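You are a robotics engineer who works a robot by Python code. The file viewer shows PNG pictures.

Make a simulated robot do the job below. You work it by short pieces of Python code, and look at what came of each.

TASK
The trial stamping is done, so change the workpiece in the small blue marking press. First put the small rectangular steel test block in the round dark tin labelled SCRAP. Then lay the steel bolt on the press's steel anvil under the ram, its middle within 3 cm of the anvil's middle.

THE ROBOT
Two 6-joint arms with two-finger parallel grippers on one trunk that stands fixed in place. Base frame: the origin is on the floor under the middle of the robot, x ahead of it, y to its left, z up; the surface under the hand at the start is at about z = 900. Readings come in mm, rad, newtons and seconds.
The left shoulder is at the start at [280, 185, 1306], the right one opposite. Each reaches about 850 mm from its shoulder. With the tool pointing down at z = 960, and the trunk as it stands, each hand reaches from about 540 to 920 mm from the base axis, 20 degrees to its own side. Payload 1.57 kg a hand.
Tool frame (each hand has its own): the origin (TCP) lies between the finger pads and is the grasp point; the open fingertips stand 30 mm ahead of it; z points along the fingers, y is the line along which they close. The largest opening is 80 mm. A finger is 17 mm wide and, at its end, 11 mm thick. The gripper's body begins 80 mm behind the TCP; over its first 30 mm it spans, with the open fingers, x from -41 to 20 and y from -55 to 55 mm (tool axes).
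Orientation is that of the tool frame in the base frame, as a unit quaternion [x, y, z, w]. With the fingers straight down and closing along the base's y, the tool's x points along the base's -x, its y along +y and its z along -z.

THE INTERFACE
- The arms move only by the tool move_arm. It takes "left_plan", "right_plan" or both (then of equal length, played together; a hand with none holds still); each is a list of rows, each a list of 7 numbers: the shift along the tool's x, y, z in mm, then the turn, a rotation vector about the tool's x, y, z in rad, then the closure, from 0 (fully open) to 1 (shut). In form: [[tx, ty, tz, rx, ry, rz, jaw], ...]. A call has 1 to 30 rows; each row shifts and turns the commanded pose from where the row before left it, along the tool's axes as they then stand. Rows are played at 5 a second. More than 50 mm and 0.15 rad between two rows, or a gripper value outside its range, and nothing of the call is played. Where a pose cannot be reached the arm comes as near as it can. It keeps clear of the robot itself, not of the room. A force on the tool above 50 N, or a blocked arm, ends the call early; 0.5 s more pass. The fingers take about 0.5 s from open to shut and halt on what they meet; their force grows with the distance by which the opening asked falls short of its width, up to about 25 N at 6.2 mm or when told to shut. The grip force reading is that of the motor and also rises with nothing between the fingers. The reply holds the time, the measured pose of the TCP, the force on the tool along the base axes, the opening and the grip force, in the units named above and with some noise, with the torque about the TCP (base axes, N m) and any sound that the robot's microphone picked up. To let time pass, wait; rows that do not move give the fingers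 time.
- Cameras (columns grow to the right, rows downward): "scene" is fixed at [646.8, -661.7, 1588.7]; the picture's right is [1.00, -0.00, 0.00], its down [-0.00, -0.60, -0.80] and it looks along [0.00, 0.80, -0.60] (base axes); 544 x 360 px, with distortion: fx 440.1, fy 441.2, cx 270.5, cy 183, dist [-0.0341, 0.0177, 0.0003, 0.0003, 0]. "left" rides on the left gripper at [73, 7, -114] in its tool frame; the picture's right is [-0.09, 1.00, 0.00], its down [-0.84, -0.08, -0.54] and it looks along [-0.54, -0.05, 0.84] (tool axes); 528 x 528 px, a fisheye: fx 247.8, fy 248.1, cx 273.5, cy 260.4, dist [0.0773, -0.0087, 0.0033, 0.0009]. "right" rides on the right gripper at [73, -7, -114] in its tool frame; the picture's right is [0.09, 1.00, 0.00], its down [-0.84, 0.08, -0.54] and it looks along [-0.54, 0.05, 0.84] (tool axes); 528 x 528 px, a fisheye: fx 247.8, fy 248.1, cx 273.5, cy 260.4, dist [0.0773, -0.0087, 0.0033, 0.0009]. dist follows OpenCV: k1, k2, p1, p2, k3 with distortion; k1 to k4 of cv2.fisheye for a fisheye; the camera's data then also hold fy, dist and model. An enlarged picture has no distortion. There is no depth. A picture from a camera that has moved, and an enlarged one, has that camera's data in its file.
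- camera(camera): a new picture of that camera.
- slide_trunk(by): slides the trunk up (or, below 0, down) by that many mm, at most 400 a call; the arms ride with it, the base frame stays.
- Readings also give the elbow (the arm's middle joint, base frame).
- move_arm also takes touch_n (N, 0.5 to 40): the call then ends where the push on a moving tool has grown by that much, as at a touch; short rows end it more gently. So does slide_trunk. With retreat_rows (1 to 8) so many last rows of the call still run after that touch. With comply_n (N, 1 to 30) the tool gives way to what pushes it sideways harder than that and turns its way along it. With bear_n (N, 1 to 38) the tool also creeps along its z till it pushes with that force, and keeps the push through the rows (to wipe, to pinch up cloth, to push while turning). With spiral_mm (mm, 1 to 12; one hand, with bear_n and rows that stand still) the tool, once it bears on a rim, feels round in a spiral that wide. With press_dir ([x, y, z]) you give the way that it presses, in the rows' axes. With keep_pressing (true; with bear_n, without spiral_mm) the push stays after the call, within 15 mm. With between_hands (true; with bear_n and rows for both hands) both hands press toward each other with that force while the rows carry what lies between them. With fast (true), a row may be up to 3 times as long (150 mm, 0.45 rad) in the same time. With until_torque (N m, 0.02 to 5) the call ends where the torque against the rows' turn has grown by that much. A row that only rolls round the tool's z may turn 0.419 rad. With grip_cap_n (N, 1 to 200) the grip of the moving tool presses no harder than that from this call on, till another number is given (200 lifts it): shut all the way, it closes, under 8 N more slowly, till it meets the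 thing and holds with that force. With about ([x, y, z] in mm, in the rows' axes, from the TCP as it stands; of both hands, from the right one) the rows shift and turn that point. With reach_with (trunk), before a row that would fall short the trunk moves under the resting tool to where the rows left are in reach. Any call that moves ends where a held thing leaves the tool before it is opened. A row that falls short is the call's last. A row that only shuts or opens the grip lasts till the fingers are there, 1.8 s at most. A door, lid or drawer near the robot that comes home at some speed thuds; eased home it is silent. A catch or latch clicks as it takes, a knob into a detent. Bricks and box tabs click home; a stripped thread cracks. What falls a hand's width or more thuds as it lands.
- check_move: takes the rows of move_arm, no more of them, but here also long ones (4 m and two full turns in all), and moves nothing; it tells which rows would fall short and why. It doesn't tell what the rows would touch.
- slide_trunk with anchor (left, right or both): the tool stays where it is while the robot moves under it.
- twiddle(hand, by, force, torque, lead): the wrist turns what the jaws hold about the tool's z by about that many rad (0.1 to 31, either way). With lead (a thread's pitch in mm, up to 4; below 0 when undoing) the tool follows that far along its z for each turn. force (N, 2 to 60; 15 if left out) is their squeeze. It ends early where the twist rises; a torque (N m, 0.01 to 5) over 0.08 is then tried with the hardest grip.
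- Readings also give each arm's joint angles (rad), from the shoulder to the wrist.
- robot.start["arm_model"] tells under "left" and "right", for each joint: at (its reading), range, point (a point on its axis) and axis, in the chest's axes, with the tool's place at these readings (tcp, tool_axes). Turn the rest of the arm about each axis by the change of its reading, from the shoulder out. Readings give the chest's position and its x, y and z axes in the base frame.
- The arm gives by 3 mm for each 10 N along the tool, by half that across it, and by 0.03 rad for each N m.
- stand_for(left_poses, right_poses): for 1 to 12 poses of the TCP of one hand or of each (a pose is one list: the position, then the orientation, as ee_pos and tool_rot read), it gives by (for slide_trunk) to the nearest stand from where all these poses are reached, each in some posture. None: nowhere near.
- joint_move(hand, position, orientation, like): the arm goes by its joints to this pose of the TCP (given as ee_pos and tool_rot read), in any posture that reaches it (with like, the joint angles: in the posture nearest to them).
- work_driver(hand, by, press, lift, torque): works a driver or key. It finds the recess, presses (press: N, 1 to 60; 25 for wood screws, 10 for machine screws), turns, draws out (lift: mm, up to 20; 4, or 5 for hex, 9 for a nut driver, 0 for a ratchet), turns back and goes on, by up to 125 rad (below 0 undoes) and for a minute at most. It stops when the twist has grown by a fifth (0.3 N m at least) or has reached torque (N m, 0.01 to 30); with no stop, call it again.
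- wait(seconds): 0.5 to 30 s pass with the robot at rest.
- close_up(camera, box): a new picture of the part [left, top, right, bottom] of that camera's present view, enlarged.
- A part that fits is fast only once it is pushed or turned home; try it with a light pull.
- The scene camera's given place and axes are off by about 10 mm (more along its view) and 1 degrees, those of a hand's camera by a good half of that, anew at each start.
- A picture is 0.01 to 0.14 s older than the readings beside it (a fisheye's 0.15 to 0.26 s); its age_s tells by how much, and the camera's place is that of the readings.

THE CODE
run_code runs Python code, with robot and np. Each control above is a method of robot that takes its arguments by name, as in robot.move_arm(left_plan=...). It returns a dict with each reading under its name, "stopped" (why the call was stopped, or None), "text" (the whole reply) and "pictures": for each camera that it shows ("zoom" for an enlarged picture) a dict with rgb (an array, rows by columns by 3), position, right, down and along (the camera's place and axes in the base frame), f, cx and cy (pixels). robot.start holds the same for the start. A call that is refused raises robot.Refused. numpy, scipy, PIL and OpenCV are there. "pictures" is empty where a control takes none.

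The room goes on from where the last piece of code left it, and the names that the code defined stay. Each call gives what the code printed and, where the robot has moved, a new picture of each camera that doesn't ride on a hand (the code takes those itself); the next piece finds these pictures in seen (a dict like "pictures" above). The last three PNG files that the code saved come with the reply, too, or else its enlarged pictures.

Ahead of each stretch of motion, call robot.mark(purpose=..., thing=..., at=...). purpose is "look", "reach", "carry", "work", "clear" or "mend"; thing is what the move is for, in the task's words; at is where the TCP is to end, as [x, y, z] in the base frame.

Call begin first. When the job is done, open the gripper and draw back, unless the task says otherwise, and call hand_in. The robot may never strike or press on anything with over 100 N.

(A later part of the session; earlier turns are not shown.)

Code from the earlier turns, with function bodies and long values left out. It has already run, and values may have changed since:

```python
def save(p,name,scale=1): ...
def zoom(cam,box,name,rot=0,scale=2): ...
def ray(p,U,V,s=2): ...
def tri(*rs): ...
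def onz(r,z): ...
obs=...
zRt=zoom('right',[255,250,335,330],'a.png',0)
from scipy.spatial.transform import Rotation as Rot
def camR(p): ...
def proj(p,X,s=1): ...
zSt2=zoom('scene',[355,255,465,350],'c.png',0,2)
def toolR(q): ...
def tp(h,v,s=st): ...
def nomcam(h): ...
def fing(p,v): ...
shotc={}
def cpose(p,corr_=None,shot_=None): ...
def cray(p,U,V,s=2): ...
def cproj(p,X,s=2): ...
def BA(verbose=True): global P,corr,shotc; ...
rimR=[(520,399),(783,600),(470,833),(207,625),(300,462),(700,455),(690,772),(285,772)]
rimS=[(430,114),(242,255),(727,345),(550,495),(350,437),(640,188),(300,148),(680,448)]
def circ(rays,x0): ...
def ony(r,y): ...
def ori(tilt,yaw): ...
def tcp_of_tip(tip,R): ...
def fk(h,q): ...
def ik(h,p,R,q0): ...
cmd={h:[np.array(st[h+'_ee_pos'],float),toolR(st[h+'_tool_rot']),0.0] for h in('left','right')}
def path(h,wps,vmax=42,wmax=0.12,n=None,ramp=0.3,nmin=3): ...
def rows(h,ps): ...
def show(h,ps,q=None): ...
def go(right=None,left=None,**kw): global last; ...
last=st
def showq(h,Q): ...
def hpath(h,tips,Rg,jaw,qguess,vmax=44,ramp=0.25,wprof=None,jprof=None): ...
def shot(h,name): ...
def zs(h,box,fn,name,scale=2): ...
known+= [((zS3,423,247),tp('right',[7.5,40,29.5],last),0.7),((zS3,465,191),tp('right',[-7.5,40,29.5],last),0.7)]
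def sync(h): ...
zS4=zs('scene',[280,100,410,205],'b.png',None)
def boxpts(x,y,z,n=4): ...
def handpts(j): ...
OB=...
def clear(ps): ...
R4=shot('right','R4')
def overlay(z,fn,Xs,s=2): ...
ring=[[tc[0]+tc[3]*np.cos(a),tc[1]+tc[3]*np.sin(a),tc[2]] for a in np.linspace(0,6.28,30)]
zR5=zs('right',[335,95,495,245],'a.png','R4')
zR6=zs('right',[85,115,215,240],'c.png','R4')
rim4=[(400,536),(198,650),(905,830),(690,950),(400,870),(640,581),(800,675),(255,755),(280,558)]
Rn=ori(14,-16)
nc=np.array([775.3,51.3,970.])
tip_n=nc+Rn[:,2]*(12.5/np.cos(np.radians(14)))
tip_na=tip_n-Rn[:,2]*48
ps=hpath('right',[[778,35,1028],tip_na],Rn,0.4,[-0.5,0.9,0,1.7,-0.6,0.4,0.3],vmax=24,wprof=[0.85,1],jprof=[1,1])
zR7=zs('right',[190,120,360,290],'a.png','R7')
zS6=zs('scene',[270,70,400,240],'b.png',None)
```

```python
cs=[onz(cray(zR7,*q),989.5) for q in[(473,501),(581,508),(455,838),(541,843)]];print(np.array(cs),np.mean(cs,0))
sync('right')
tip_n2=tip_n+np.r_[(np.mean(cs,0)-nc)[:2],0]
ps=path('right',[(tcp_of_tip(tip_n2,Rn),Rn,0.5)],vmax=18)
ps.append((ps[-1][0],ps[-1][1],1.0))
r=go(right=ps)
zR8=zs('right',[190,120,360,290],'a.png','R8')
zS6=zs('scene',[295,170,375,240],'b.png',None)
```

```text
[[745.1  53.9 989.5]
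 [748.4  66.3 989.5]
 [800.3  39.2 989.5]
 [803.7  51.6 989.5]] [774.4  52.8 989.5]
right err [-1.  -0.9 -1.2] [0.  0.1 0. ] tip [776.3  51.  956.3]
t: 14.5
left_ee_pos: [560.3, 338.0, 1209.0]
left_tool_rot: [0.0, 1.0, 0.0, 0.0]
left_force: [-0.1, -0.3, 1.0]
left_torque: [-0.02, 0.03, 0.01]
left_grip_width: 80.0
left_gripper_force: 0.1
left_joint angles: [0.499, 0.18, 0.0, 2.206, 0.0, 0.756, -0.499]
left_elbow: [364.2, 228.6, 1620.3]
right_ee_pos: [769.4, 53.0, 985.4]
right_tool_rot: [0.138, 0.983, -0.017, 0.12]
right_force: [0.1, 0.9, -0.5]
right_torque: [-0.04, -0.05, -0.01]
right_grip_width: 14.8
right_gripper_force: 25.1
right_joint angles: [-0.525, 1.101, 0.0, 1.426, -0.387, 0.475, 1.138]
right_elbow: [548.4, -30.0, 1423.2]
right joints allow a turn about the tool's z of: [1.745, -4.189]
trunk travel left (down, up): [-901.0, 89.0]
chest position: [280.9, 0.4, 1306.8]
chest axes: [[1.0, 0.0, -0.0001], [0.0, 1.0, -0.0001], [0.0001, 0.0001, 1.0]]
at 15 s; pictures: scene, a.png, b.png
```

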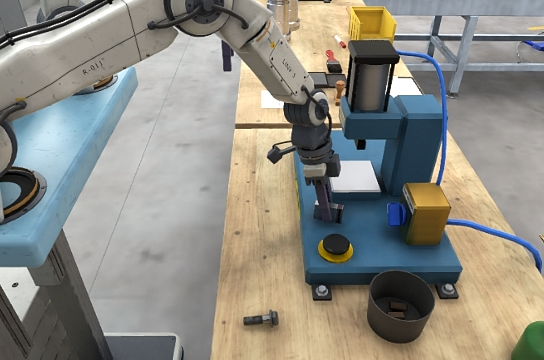

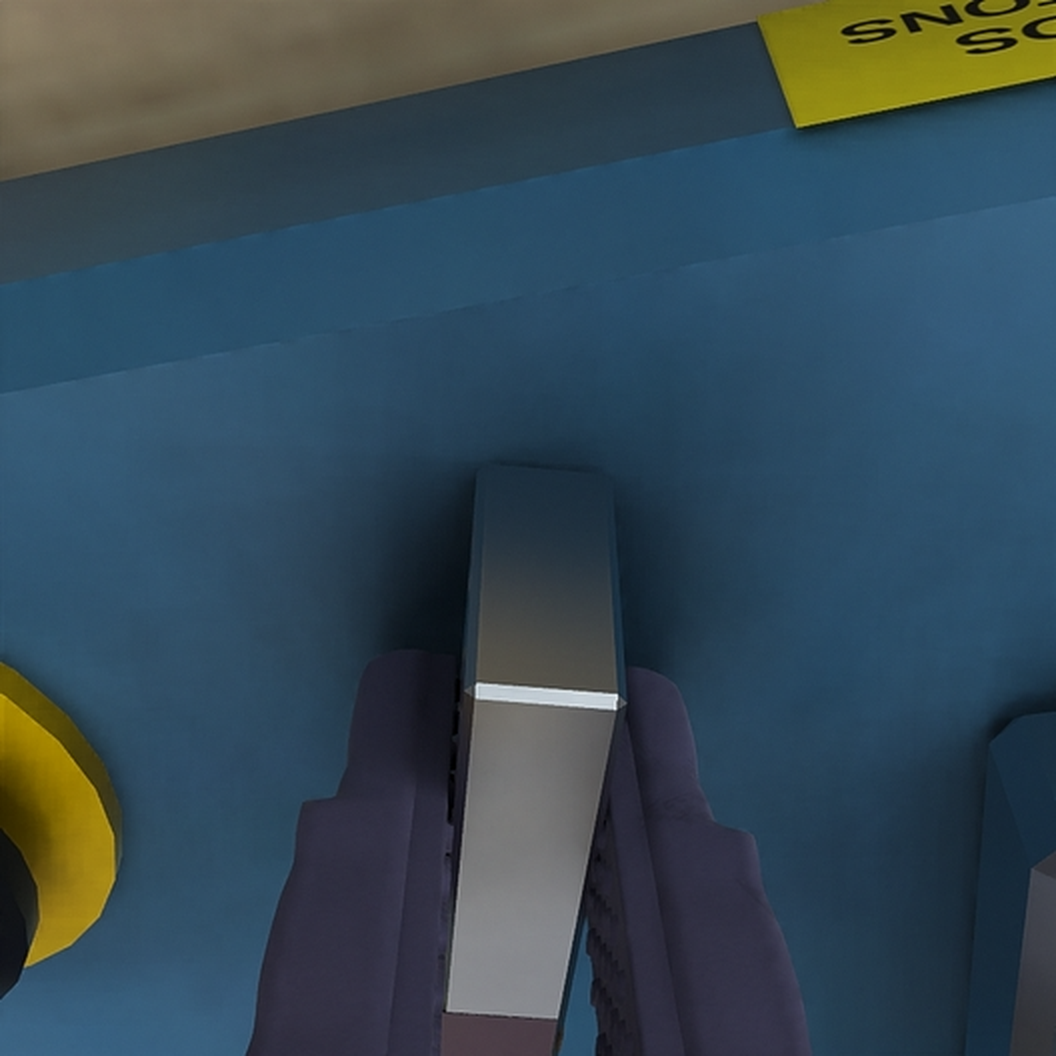

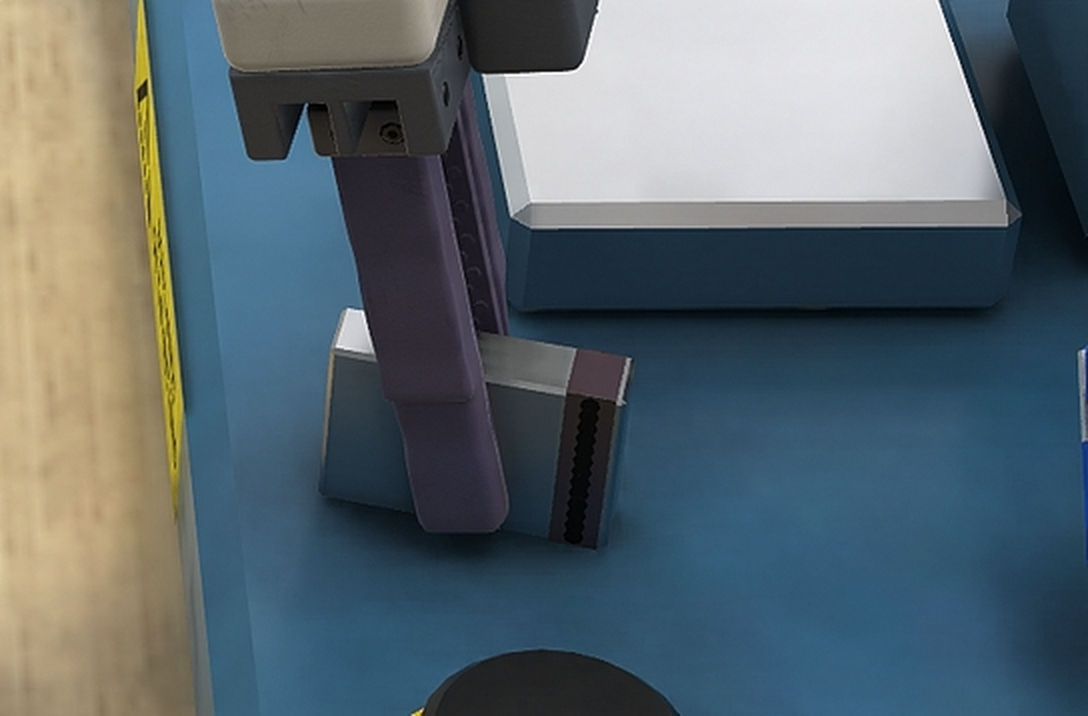

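```python
sync('right')
OB.pop('blk',None);held_w=14.8
Rz=Rot.from_euler('z',-16,degrees=True).as_matrix()
heldpts=((np.array([774.4,52,969.8])+boxpts((-30,30),(-7.5,7.5),(-20,20))@Rz.T)-cmd['right'][0])@Rn
Rt=ori(14,-10)
ps=path('right',[(tcp_of_tip([776.5,38,1003],Rn),Rn,1),(tcp_of_tip([810,-62,1025],ori(14,-13)),ori(14,-13),1),(tcp_of_tip([868,-150,1015],Rt),Rt,1),(tcp_of_tip([880,-162,990],Rt),Rt,1)],vmax=30,ramp=0.25)
clear(ps)
c=robot.check_move(right_plan=rows('right',ps))['text'];print(c)
assert 'every row is in reach' in c
robot.mark(purpose='carry',thing='steel test block to the SCRAP tin',at=list(map(float,tcp_of_tip([880,-162,917],Rt))))
r=go(right=ps)
zR8=zs('right',[170,110,380,300],'a.png','R8')
overlay(zR8,'a.png',ring)
zS5=zs('scene',[350,230,460,350],'b.png',None)
```

```text
[776.  51. 961.] {'head': 19, 'anvil': 41, 'base': 2, 'btn': 43, 'table': 55}
[776.  49. 975.] {'head': 21, 'anvil': 45, 'base': 16, 'btn': 41}
[776.  43. 995.] {'head': 27, 'anvil': 53, 'base': 36, 'btn': 40}
[ 778.   30. 1008.] {'head': 38, 'base': 49, 'btn': 36}
[ 784.    6. 1016.] {'head': 59, 'base': 57, 'btn': 32}
[ 794.  -23. 1022.] {'btn': 37, 'valve': 59}
[ 806.  -53. 1025.] {'btn': 40, 'valve': 53}
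[ 818.  -78. 1025.] {'btn': 40, 'valve': 60, 'tin': 52}
[ 834. -104. 1023.] {'btn': 41, 'tin': 48}
[ 850. -128. 1020.] {'btn': 54, 'tin': 45}
[ 865. -147. 1016.] {'tin': 41}
[ 874. -156. 1006.] {'tin': 31}
[ 879. -161.  994.] {'tin': 19}
[ 880. -162.  990.] {'tin': 15}
every row is in reach
right err [-0.3  0.4  0.7] [ 0.1  0.  -0. ] tip [ 879.7 -161.5  990.7]
t: 17.9
left_ee_pos: [560.4, 337.9, 1209.0]
left_tool_rot: [0.0, 1.0, 0.0, 0.0]
left_force: [0.2, 0.4, 0.1]
left_torque: [0.0, -0.02, -0.02]
left_grip_width: 80.0
left_gripper_force: 0.1
left_joint angles: [0.497, 0.18, 0.0, 2.206, 0.0, 0.756, -0.499]
left_elbow: [364.2, 228.6, 1620.3]
right_ee_pos: [872.6, -160.3, 1019.8]
right_tool_rot: [0.087, 0.989, -0.01, 0.121]
right_force: [-0.4, -0.5, -2.0]
right_torque: [0.01, 0.01, 0.02]
right_grip_width: 14.9
right_gripper_force: 25.2
right_joint angles: [-0.065, 1.108, 0.0, 1.251, -0.11, 0.548, 0.328]
right_elbow: [587.5, -165.3, 1420.7]
right joints allow a turn about the tool's z of: [2.618, -3.316]
trunk travel left (down, up): [-901.0, 89.0]
chest position: [281.0, 0.3, 1306.8]
chest axes: [[1.0, 0.0, -0.0002], [0.0, 1.0, 0.0], [0.0002, 0.0, 1.0]]
at 18 s; pictures: scene, a.png, b.png
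```

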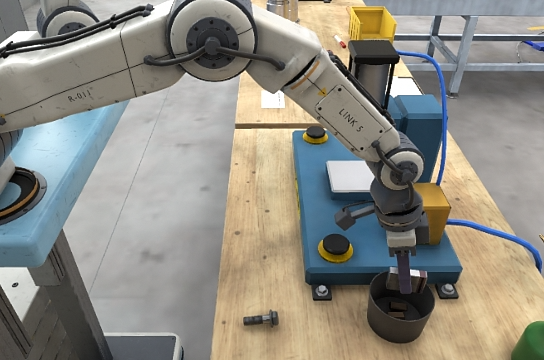

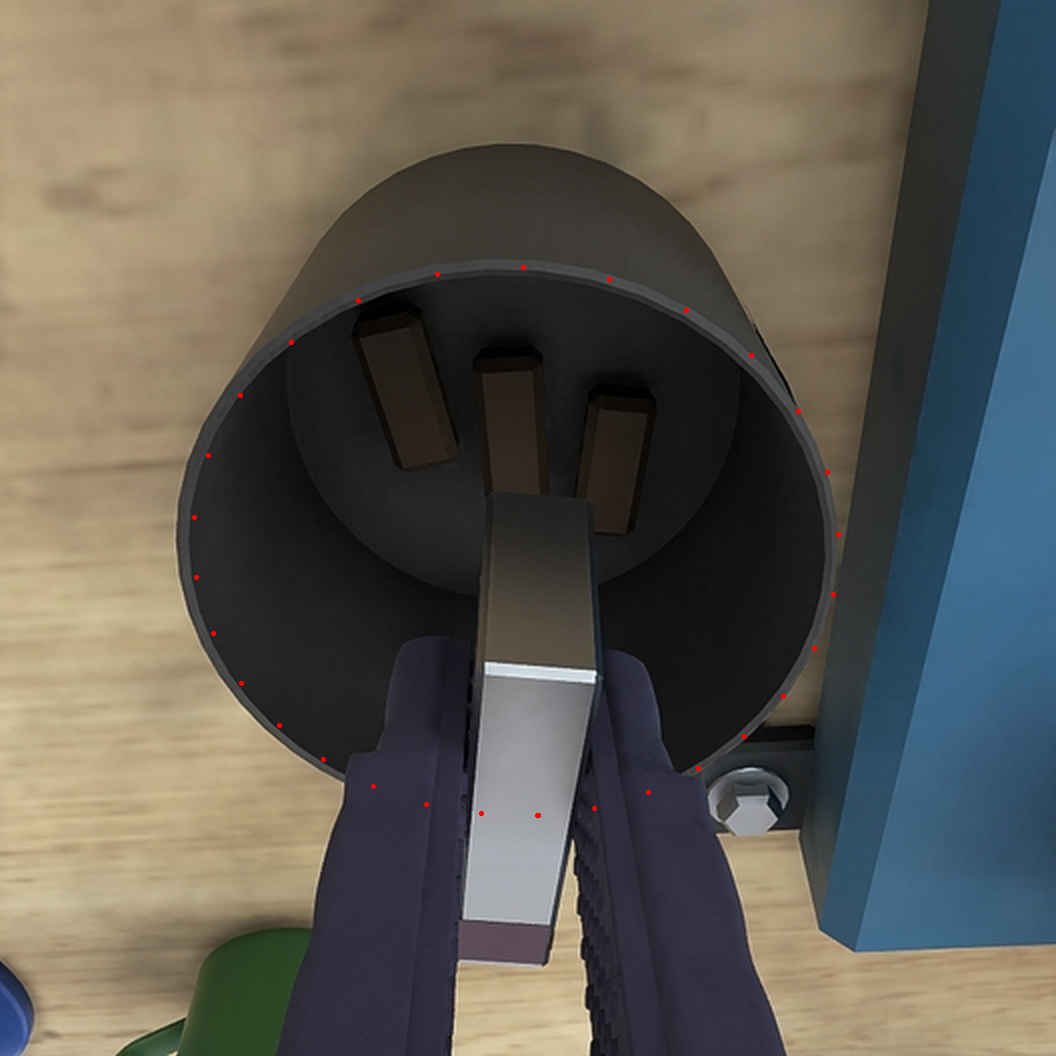

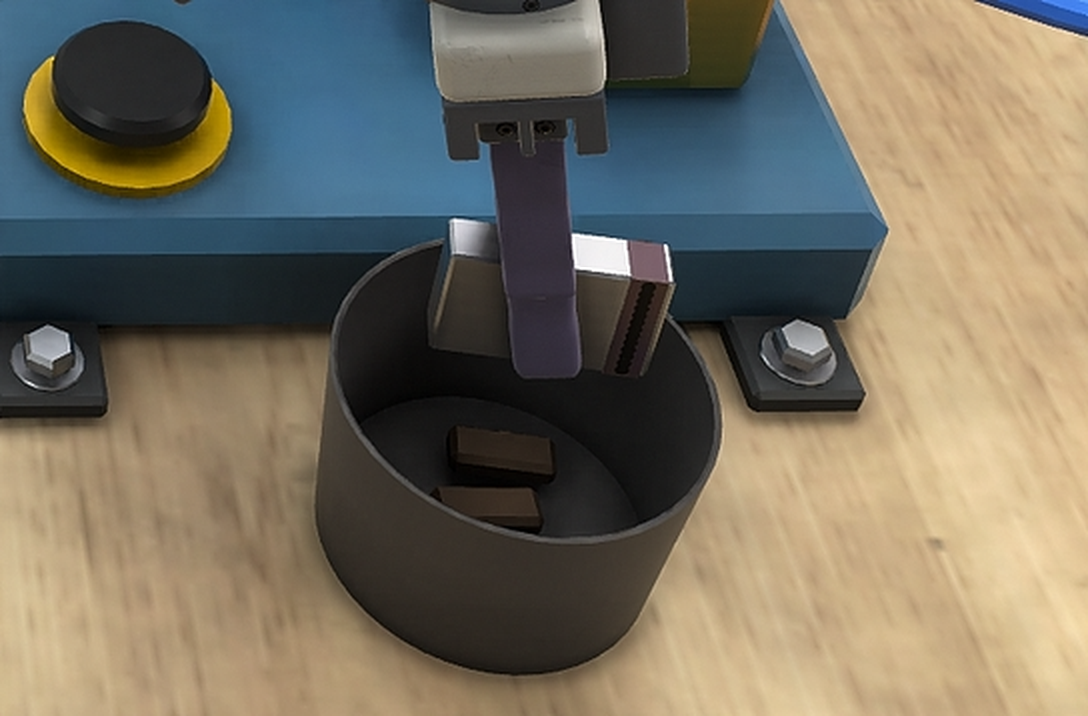

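```python
ps=path('right',[(tcp_of_tip([880,-163.5,922],Rt),Rt,1)],vmax=22)
r=go(right=ps)
assert not r['stopped']
ps=path('right',[(tcp_of_tip([880,-163.5,904],Rt),Rt,1)],n=7,ramp=0)
r=go(right=ps,touch_n=3)
zR8=zs('right',[150,110,400,330],'a.png','R8')
zS5=zs('scene',[350,230,460,350],'b.png',None)
```

```text
right err [-0.1  1.   1.7] [ 0.1  0.  -0. ] tip [ 879.9 -162.4  923.7]
t: 19.4
left_ee_pos: [560.4, 337.9, 1209.0]
left_tool_rot: [0.0, 1.0, 0.0, 0.0]
left_force: [-0.9, 0.7, -0.5]
left_torque: [-0.03, 0.03, -0.03]
left_grip_width: 80.0
left_gripper_force: 0.1
left_joint angles: [0.499, 0.18, 0.0, 2.206, 0.0, 0.756, -0.499]
left_elbow: [364.2, 228.6, 1620.3]
right_ee_pos: [872.8, -161.2, 952.8]
right_tool_rot: [0.087, 0.989, -0.01, 0.121]
right_force: [-0.8, -0.3, -2.9]
right_torque: [-0.01, 0.03, 0.02]
right_grip_width: 14.9
right_gripper_force: 24.8
right_joint angles: [-0.061, 1.267, 0.0, 1.168, -0.124, 0.473, 0.34]
right_elbow: [602.5, -162.7, 1371.1]
right joints allow a turn about the tool's z of: [2.618, -3.316]
trunk travel left (down, up): [-901.0, 89.0]
chest position: [281.0, 0.3, 1306.8]
chest axes: [[1.0, 0.0, -0.0002], [0.0, 1.0, 0.0], [0.0002, 0.0, 1.0]]
right err [ 0.9  0.8 15.7] [ 0.1  0.  -0. ] tip [ 880.9 -162.6  919.7]
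t: 20.6
left_ee_pos: [560.3, 337.9, 1208.9]
left_tool_rot: [0.0, 1.0, 0.0, 0.0]
left_force: [0.7, -0.6, 0.5]
left_torque: [0.02, -0.03, 0.01]
left_grip_width: 80.0
left_gripper_force: 0.1
left_joint angles: [0.499, 0.18, 0.0, 2.206, 0.0, 0.756, -0.499]
left_elbow: [364.2, 228.6, 1620.3]
right_ee_pos: [873.8, -161.4, 948.8]
right_tool_rot: [0.087, 0.989, -0.01, 0.121]
right_force: [-0.2, 0.4, -2.1]
right_torque: [0.0, -0.01, 0.0]
right_grip_width: 14.9
right_gripper_force: 24.8
right_joint angles: [-0.061, 1.278, 0.0, 1.159, -0.124, 0.473, 0.34]
right_elbow: [604.8, -164.1, 1367.0]
right joints allow a turn about the tool's z of: [2.618, -3.316]
trunk travel left (down, up): [-901.0, 89.0]
chest position: [281.0, 0.3, 1306.8]
chest axes: [[1.0, 0.0, -0.0002], [0.0, 1.0, 0.0], [0.0002, 0.0, 1.0]]
stopped in row 4 (right hand): the force on the tool changed by as much as was asked; the commanded pose now lies on the row's line, as far along as the tool got
at 21 s; pictures: scene, a.png, b.png
```

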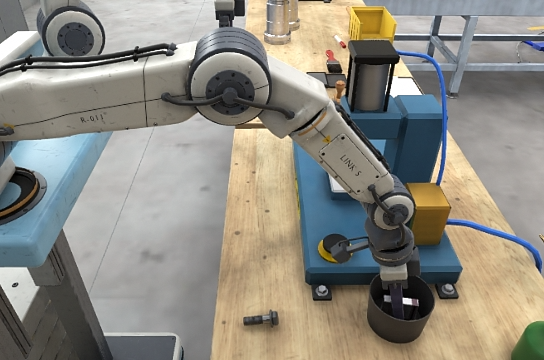

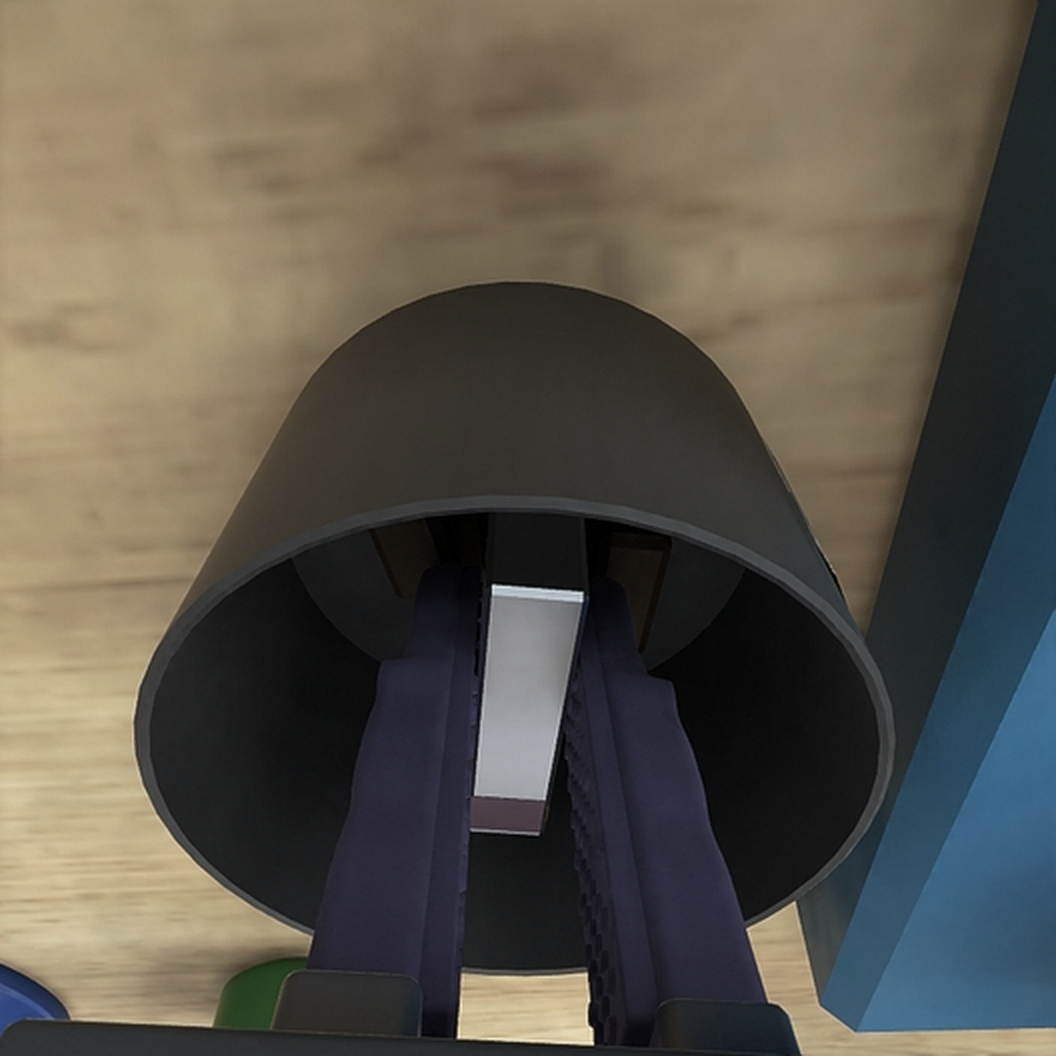

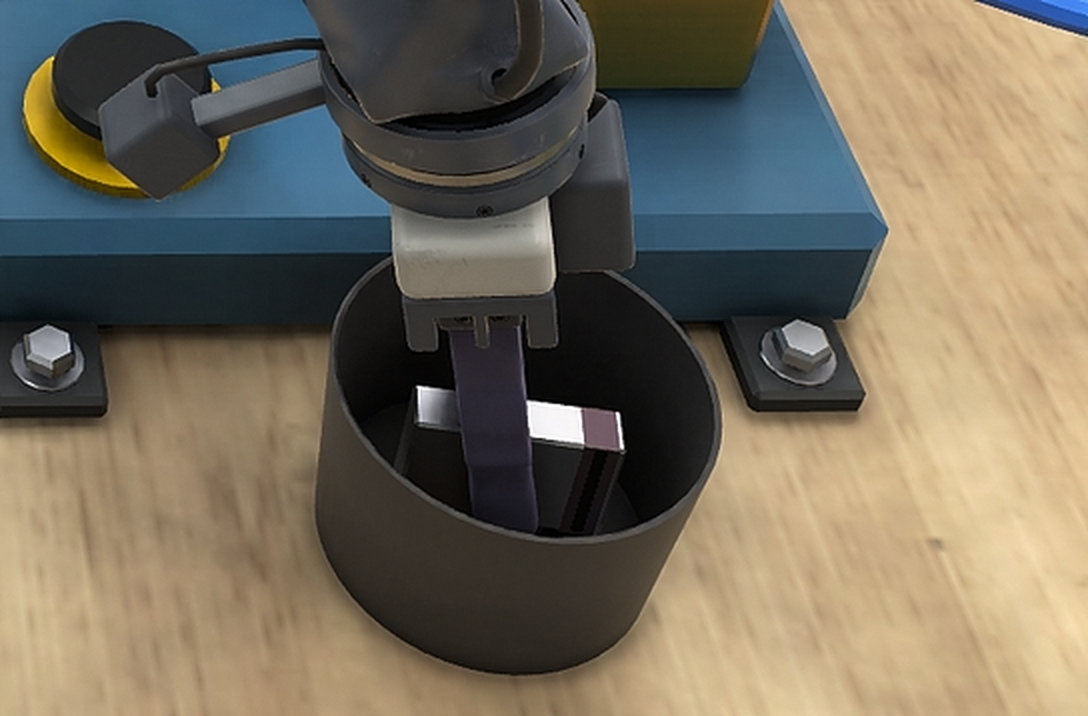

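```python
robot.mark(purpose='clear',thing='steel test block',at=list(map(float,tcp_of_tip([858,-160,992],Rt))))
p,R,_=cmd['right']
cmd['right'][2]=0.5
ps=[(p,R,0.5)]+path('right',[(tcp_of_tip([870,-161,968],Rt),Rt,0.5),(tcp_of_tip([858,-160,992],ori(16,-8)),ori(16,-8),0.5)],vmax=28)
r=go(right=ps)
heldpts=None;held_w=0
zR8=zs('right',[150,110,400,330],'a.png','R8')
zS5=zs('scene',[350,230,460,350],'b.png',None)
Ro=ori(50,0)
tip_b=np.array([643.,-169.8,907.5])
tip_bp=tip_b+[0,0,42]
ps=hpath('right',[[790,-163,1000],[680,-168,980],tip_bp],Ro,0.5,[-0.1,1.4,0,2.41,0.08,-1.6,0.07],vmax=36,wprof=[0.28,0.84,1])
show('right',ps);clear(ps)
print(robot.check_move(right_plan=rows('right',ps+[(tcp_of_tip(tip_b,Ro),Ro,0.5)]))['text'])
```

```text
right err [-1.7  0.7  0.1] [-0.2 -0.  -0.3] tip [ 856.3 -159.4  992.1]
t: 22.6
left_ee_pos: [560.3, 337.9, 1209.0]
left_tool_rot: [0.0, 1.0, 0.0, 0.0]
left_force: [-0.6, 0.3, 0.3]
left_torque: [-0.01, -0.01, -0.01]
left_grip_width: 80.0
left_gripper_force: 0.0
left_joint angles: [0.499, 0.18, 0.0, 2.206, 0.0, 0.756, -0.499]
left_elbow: [364.2, 228.6, 1620.3]
right_ee_pos: [848.1, -158.1, 1020.9]
right_tool_rot: [0.071, 0.988, -0.012, 0.139]
right_force: [0.4, -0.1, 0.6]
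right_torque: [0.0, 0.02, -0.02]
right_grip_width: 40.1
right_gripper_force: 0.1
right_joint angles: [-0.072, 1.03, 0.0, 1.447, -0.162, 0.396, 0.356]
right_elbow: [578.7, -166.0, 1443.3]
right joints allow a turn about the tool's z of: [2.618, -3.316]
trunk travel left (down, up): [-901.0, 89.0]
chest position: [280.9, 0.3, 1306.8]
chest axes: [[1.0, 0.0, -0.0001], [0.0, 1.0, 0.0], [0.0001, 0.0, 1.0]]
tip [ 850.5 -160.3  993.6] tilt 17 j 0.50 wrist [ 776.9 -152.9 1237.7] cam [ 725.2 -144.6 1117.3] [-0.06, 1.01, -0.0, 1.5, -0.14, 0.34, 0.33] 0.0
tip [ 828.2 -161.3  997.4] tilt 20 j 0.50 wrist [ 740.9 -160.5 1237. ] cam [ 696.  -149.6 1114.2] [-0.05, 0.94, 0.0, 1.69, -0.12, 0.17, 0.3] 0.0
tip [ 794.8 -162.8 1000. ] tilt 26 j 0.50 wrist [ 684.5 -169.4 1229.8] cam [ 651.7 -155.1 1103.4] [-0.04, 0.87, 0.0, 1.94, -0.09, -0.11, 0.26] 0.0
tip [ 760.9 -164.3  998.4] tilt 32 j 0.50 wrist [ 624.9 -174.3 1213.9] cam [ 606.8 -158.5 1084.8] [-0.03, 0.85, 0.0, 2.16, -0.06, -0.43, 0.22] 0.0
tip [ 726.4 -165.9  992.9] tilt 39 j 0.50 wrist [ 565.6 -174.6 1190.5] cam [ 563.  -160.4 1060.1] [-0.04, 0.9, -0.0, 2.35, -0.02, -0.79, 0.17] 0.0
tip [ 693.9 -167.3  984.6] tilt 45 j 0.50 wrist [ 514.4 -172.3 1165.6] cam [ 524.5 -162.7 1035.1] [-0.05, 1.01, 0.0, 2.47, 0.02, -1.12, 0.12] 0.0
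tip [ 665.3 -168.7  971.5] tilt 48 j 0.50 wrist [ 475.3 -170.4 1141.6] cam [ 493.1 -166.1 1011.6] [-0.07, 1.15, 0.0, 2.53, 0.05, -1.38, 0.08] 0.0
tip [ 648.4 -169.5  955.3] tilt 50 j 0.50 wrist [ 454.3 -169.8 1120.7] cam [ 475.2 -168.8  991.1] [-0.09, 1.26, 0.0, 2.54, 0.06, -1.52, 0.06] 0.0
tip [ 643.  -169.8  949.5] tilt 50 j 0.50 wrist [ 447.7 -169.7 1113.4] cam [ 469.6 -169.8  984. ] [-0.09, 1.3, 0.0, 2.53, 0.07, -1.56, 0.06] 0.0
[ 851. -160.  994.] {'base': 56, 'tin': 22}
[ 828. -161.  997.] {'base': 60, 'btn': 59, 'tin': 25}
[ 795. -163. 1000.] {'btn': 60, 'tin': 41}
[ 761. -164.  998.] {}
[ 726. -166.  993.] {'base': 60}
[ 694. -167.  985.] {}
[ 665. -169.  971.] {}
[ 648. -170.  955.] {'table': 49}
[ 643. -170.  950.] {'table': 44}
every row is in reach
at 23 s; pictures: scene, a.png, b.png
```

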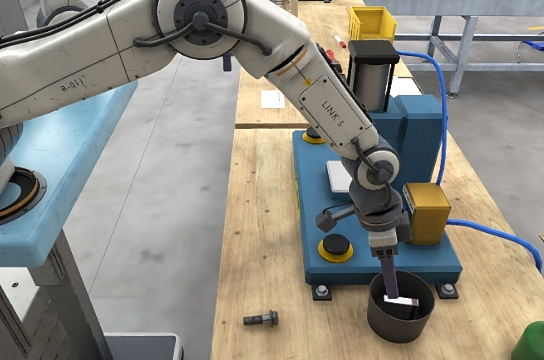

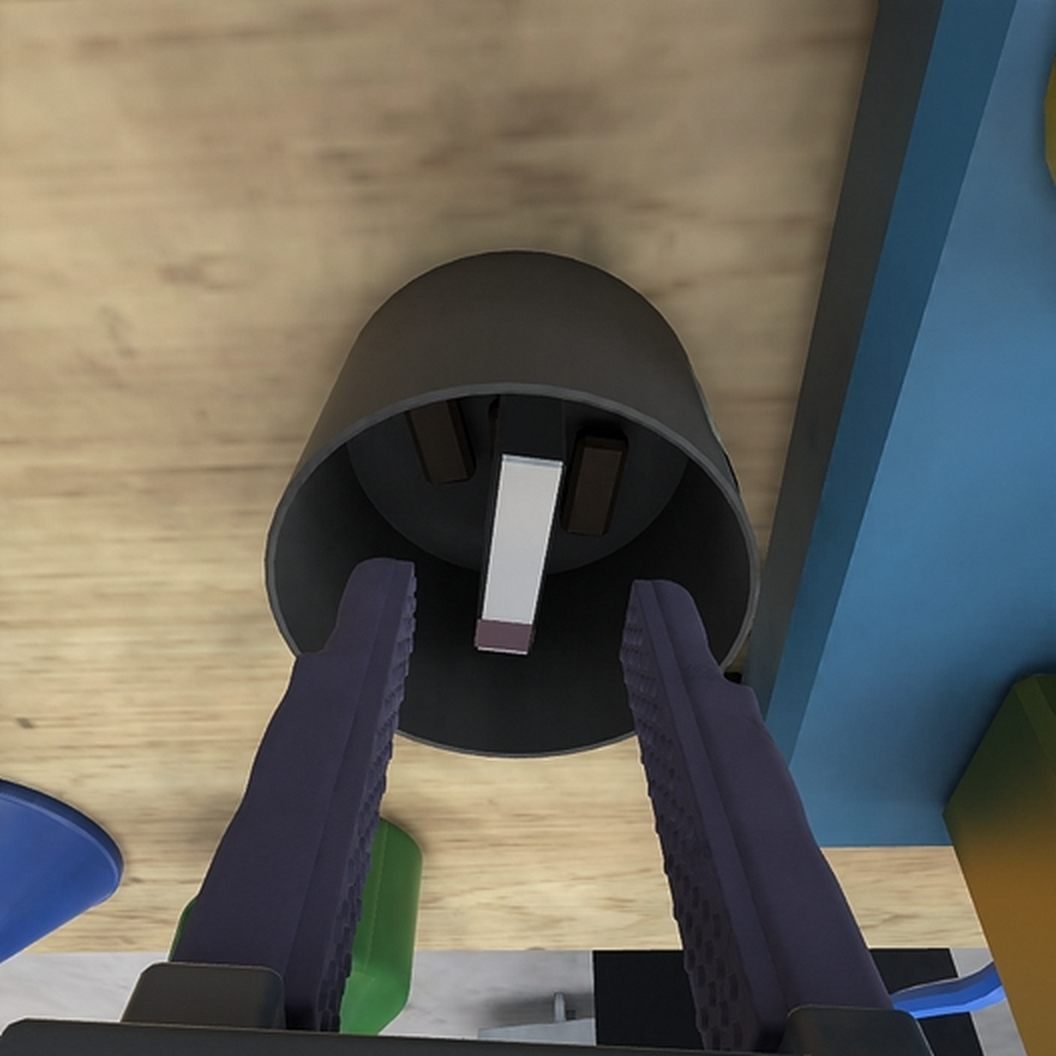

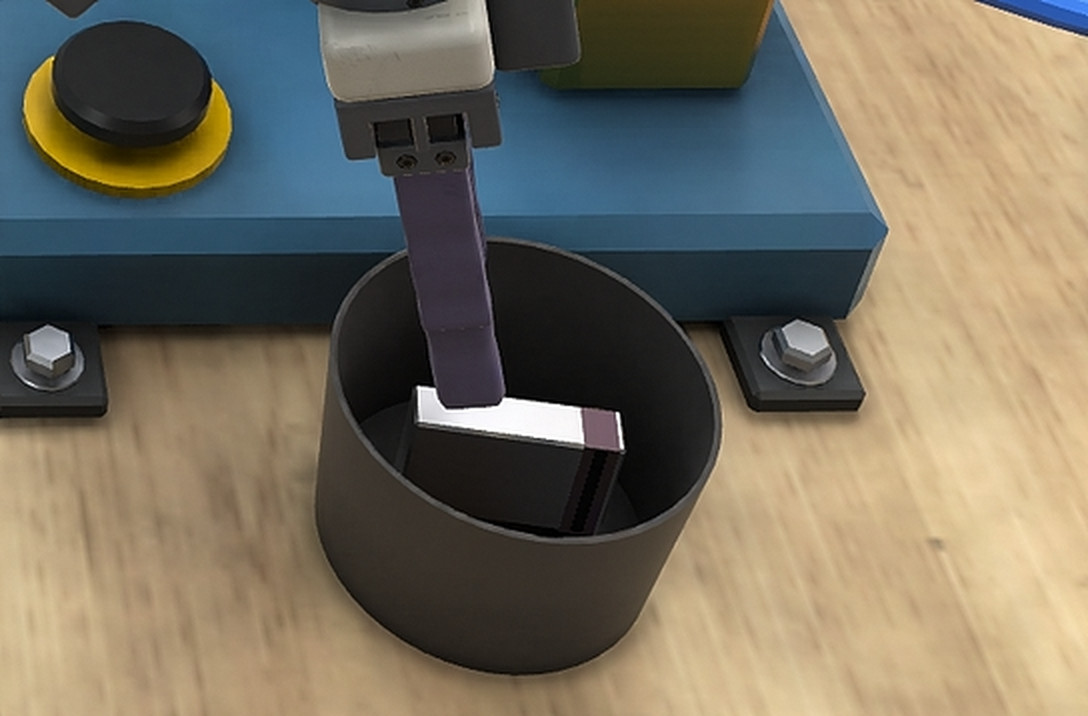

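```python
Ro=ori(48,0)
tip_b=np.array([643.,-169.8,907.3])
tip_bp=tip_b+[0,0,34]
ps=hpath('right',[[790,-163,996],[682,-168,966],tip_bp],Ro,0.45,[-0.1,1.4,0,2.41,0.08,-1.6,0.07],vmax=32,wprof=[0.28,0.84,1])
show('right',ps)
c=robot.check_move(right_plan=rows('right',ps))['text'];assert 'every row is in reach' in c
robot.mark(purpose='reach',thing='steel bolt',at=list(map(float,tcp_of_tip(tip_b,Ro))))
r=go(right=ps)
zR9=zs('right',[215,130,335,250],'a.png','R9')
overlay(zR9,'a.png',[P['boltTip'],P['boltFl'],P['k7']])
zS9=zs('scene',[205,275,300,345],'b.png',None)
overlay(zS9,'b.png',[tp('right',[x,r['right_grip_width']/2,29.5],r) for x in(7.5,-7.5)]+[P['boltTip'],P['boltFl'],P['k7']])
R9=shot('right','R9');save(R9,'R1.png',2);overlay(R9,'R1.png',[P[k] for k in('k7','k6','k5','foot1')])
```

```text
tip [ 852.  -160.3  993. ] tilt 17 j 0.50 wrist [ 779.4 -152.3 1237.3] cam [ 727.2 -144.2 1117.1] [-0.06, 1.01, 0.0, 1.49, -0.14, 0.35, 0.33] 0.0
tip [ 834.  -161.   994.9] tilt 19 j 0.49 wrist [ 751.6 -158.4 1236.2] cam [ 704.2 -148.3 1114.2] [-0.06, 0.96, 0.0, 1.63, -0.13, 0.22, 0.31] 0.0
tip [ 804.3 -162.4  996. ] tilt 23 j 0.49 wrist [ 703.3 -166.9 1230.1] cam [ 665.5 -153.8 1105. ] [-0.04, 0.89, 0.0, 1.85, -0.1, -0.01, 0.27] 0.0
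tip [ 774.9 -163.7  995.2] tilt 29 j 0.48 wrist [ 653.1 -172.5 1219. ] cam [ 626.7 -157.5 1091.3] [-0.03, 0.86, -0.0, 2.05, -0.07, -0.27, 0.24] 0.0
tip [ 745.5 -165.   989.4] tilt 34 j 0.48 wrist [ 601.5 -174.8 1199.7] cam [ 588.2 -159.7 1069.9] [-0.03, 0.88, -0.0, 2.23, -0.04, -0.57, 0.19] 0.0
tip [ 716.5 -166.4  979.9] tilt 40 j 0.47 wrist [ 553.4 -173.9 1175.8] cam [ 552.3 -161.4 1045.1] [-0.04, 0.95, -0.0, 2.36, -0.01, -0.87, 0.15] 0.0
tip [ 688.7 -167.7  968.8] tilt 44 j 0.46 wrist [ 511.6 -171.9 1152.2] cam [ 520.  -163.7 1021.5] [-0.06, 1.06, 0.0, 2.45, 0.02, -1.14, 0.11] 0.0
tip [ 662.7 -168.9  955.4] tilt 47 j 0.46 wrist [ 477.4 -170.3 1130.7] cam [ 491.7 -166.8 1000.2] [-0.07, 1.18, -0.0, 2.5, 0.05, -1.36, 0.08] 0.0
tip [ 647.8 -169.6  944.9] tilt 48 j 0.45 wrist [ 459.3 -169.8 1116.7] cam [ 476.  -169.   986.5] [-0.08, 1.27, -0.0, 2.51, 0.06, -1.47, 0.06] 0.0
tip [ 643.  -169.8  941.3] tilt 48 j 0.45 wrist [ 453.5 -169.7 1112. ] cam [ 470.9 -169.8  981.8] [-0.09, 1.29, 0.0, 2.52, 0.06, -1.5, 0.05] 0.0
right err [-0.  -1.   0.5] [-0.3 -0.1  0.1] tip [ 643.  -170.9  941.8]
t: 25.1
left_ee_pos: [560.2, 338.0, 1209.1]
left_tool_rot: [0.0, 1.0, 0.0, 0.0]
left_force: [0.4, -0.2, 0.7]
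left_torque: [-0.04, 0.02, 0.0]
left_grip_width: 80.0
left_gripper_force: 0.1
left_joint angles: [0.499, 0.18, 0.0, 2.206, 0.0, 0.756, -0.499]
left_elbow: [364.2, 228.6, 1620.3]
right_ee_pos: [620.7, -170.8, 961.9]
right_tool_rot: [-0.002, 0.913, -0.002, 0.407]
right_force: [-0.3, -0.3, 0.7]
right_torque: [0.01, 0.0, 0.06]
right_grip_width: 42.6
right_gripper_force: 0.0
right_joint angles: [-0.093, 1.288, 0.0, 2.52, 0.072, -1.504, 0.052]
right_elbow: [603.1, -156.6, 1363.4]
right joints allow a turn about the tool's z of: [2.967, -2.967]
trunk travel left (down, up): [-901.0, 89.0]
chest position: [280.9, 0.3, 1306.8]
chest axes: [[1.0, 0.0, -0.0001], [0.0, 1.0, 0.0], [0.0001, 0.0, 1.0]]
at 25 s; pictures: scene, a.png, b.png, R1.png
```

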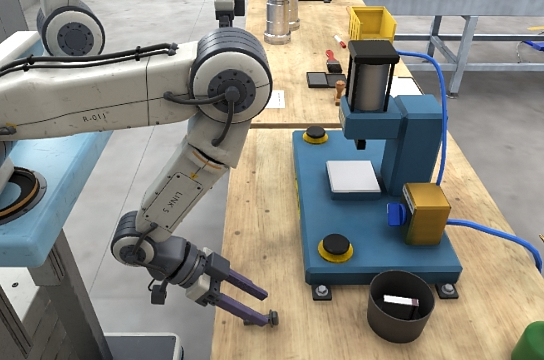

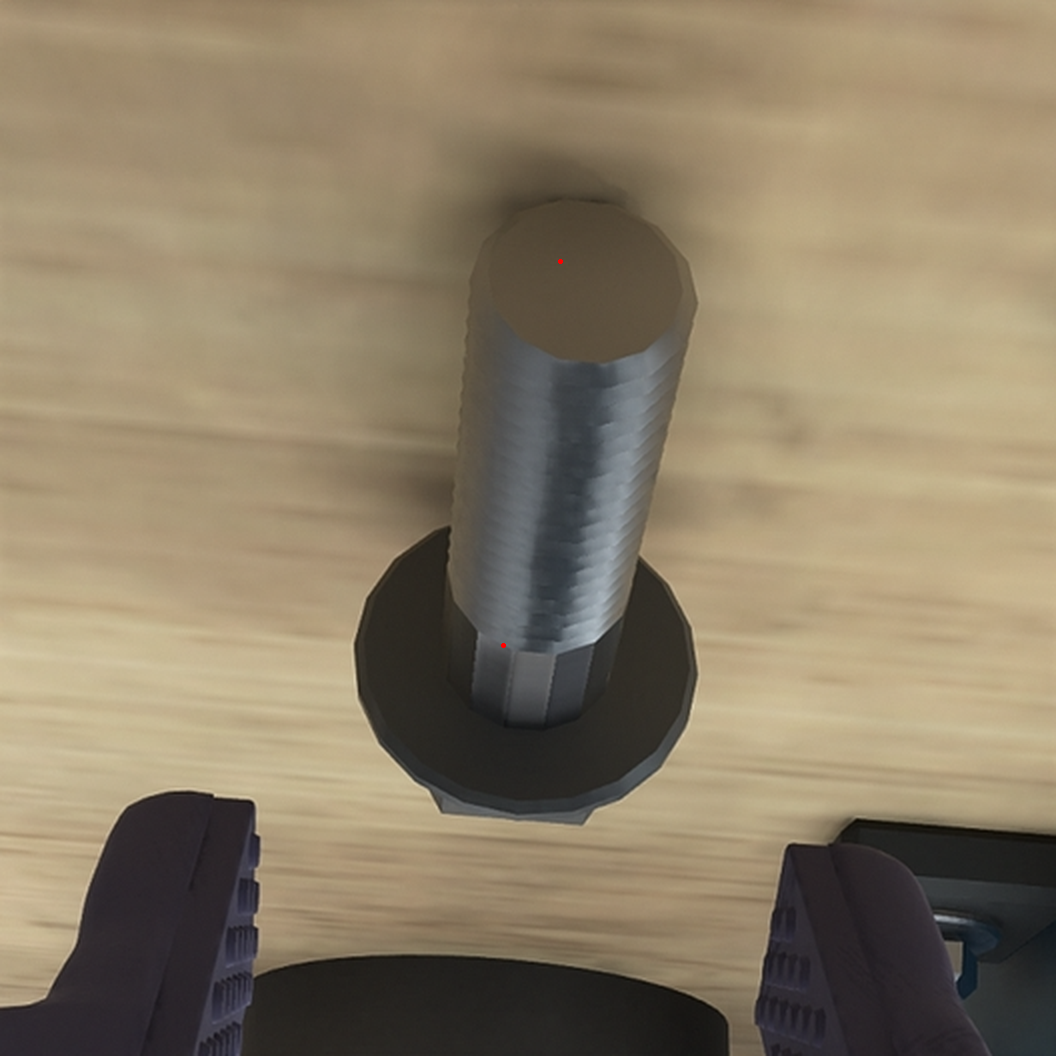

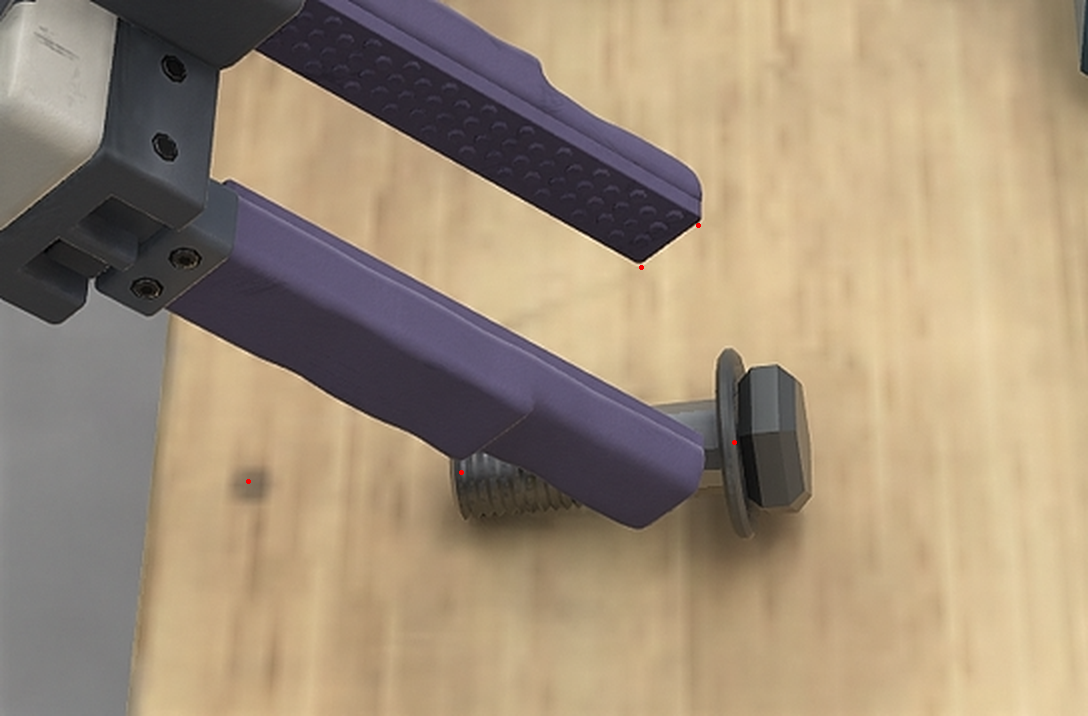

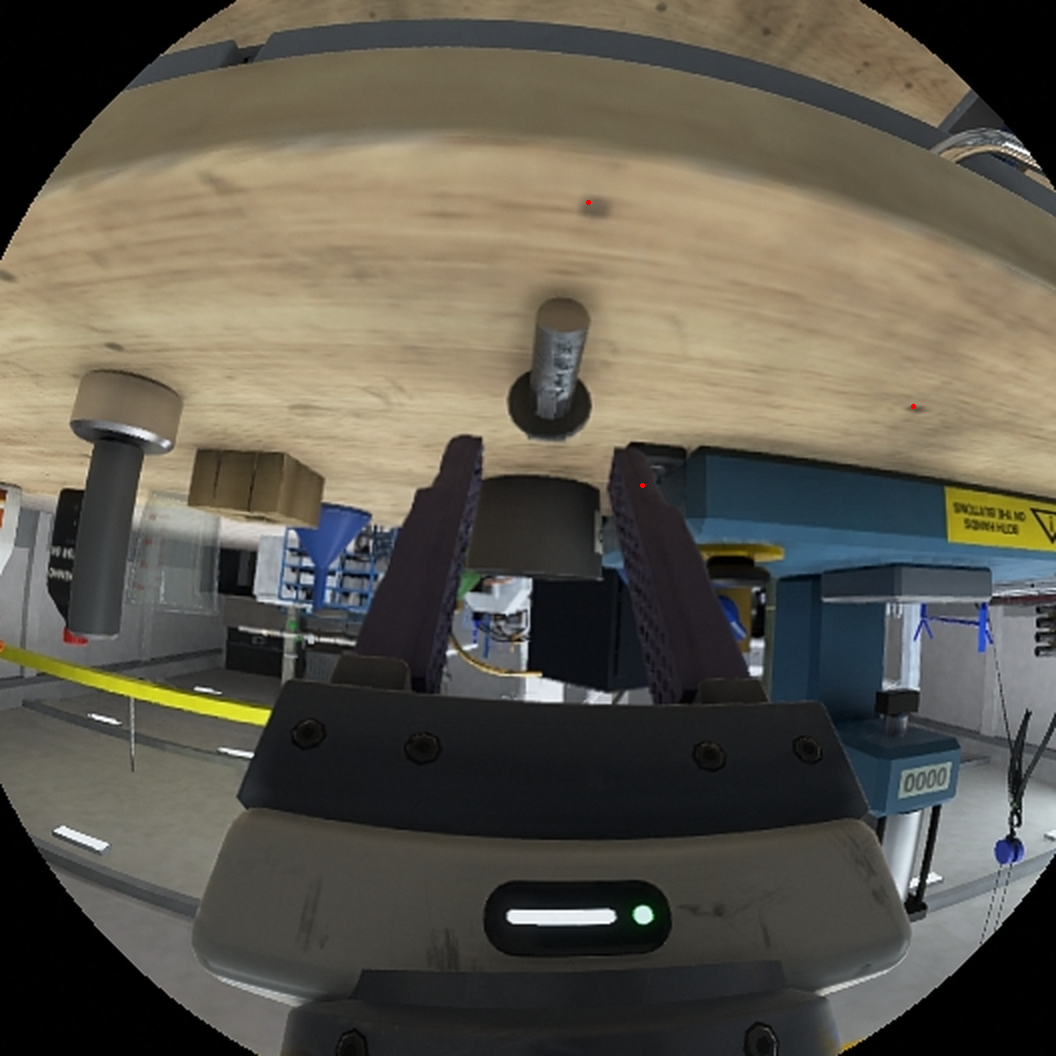

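```python
obs['boltTip'].append((zR9,585,281));obs['boltFl'].append((zR9,526,662));obs['k7'].append((R9,596,208))
known+=[((zS9,640,262),tp('right',[7.5,21.3,29.5],last),0.7),((zS9,699,219),tp('right',[-7.5,21.3,29.5],last),0.7)]
BA(False)
for k in('boltTip','boltFl','k7','aFR','aFL','aBR','aBL'):print(k,P[k])
print(shotc['R9'][3:],np.degrees(shotc['R9'][:3]))
a=zoom('right',[15,175,110,330],'a.png',180,1)
```

```text
cost 44.60035032187563 max 3.600597398806242
scene [-0.08, 0.54, 0.02] [-2.8  1.2 22.5]
left [-0.21, -0.38, 0.07] [-0.7  3.7 -3.9]
right [-0.39, 0.49, 0.44] [-2.2  1.4 -8.4]
boltTip [ 606.3 -169.9  906.4]
boltFl [ 653.8 -170.   915.1]
k7 [ 568.5 -166.7  899.4]
aFR [794.6 114.7 979.5]
aFL [794.6 226.5 979.6]
aBR [897.  114.4 979.6]
aBL [896.2 227.5 979.5]
[-1.3 -0.7 -0.2] [ 0. -0. -0.]
at 25 s; pictures: a.png
```

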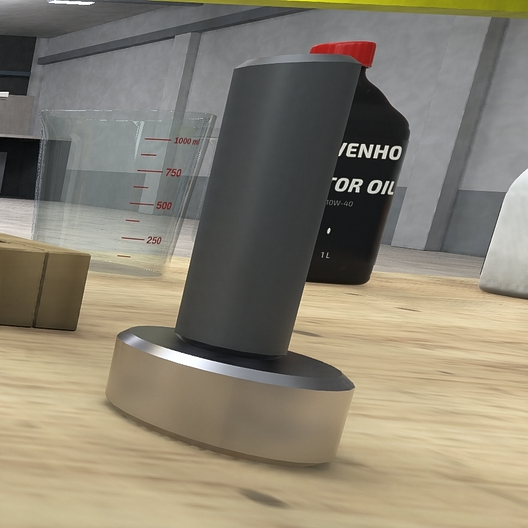

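```python
tip_b=np.array([643.2,-169.2,907.2])
ps=path('right',[(tcp_of_tip(tip_b,Ro),Ro,0.52)],vmax=12)
r=go(right=ps)
zR9=zs('right',[215,170,335,280],'a.png','R10')
zS9=zs('scene',[205,275,300,345],'b.png',None)
```

```text
right err [-0.9  1.2  0.5] [-0.3 -0.1  0.1] tip [ 642.3 -168.1  907.7]
t: 26.6
left_ee_pos: [560.3, 337.9, 1209.1]
left_tool_rot: [0.0, 1.0, 0.0, 0.0]
left_force: [-0.3, -0.4, 0.1]
left_torque: [0.03, 0.03, -0.01]
left_grip_width: 80.0
left_gripper_force: 0.1
left_joint angles: [0.499, 0.18, 0.0, 2.206, 0.0, 0.756, -0.499]
left_elbow: [364.2, 228.6, 1620.3]
right_ee_pos: [620.0, -168.0, 927.8]
right_tool_rot: [-0.002, 0.913, -0.002, 0.407]
right_force: [0.0, 1.1, 0.5]
right_torque: [0.02, 0.0, 0.0]
right_grip_width: 40.1
right_gripper_force: 0.0
right_joint angles: [-0.098, 1.398, 0.0, 2.426, 0.075, -1.52, 0.058]
right_elbow: [606.7, -154.0, 1329.1]
right joints allow a turn about the tool's z of: [2.793, -2.967]
trunk travel left (down, up): [-901.0, 89.0]
chest position: [280.9, 0.3, 1306.8]
chest axes: [[1.0, 0.0, -0.0001], [0.0, 1.0, 0.0], [0.0001, 0.0, 1.0]]
at 27 s; pictures: scene, a.png, b.png
```

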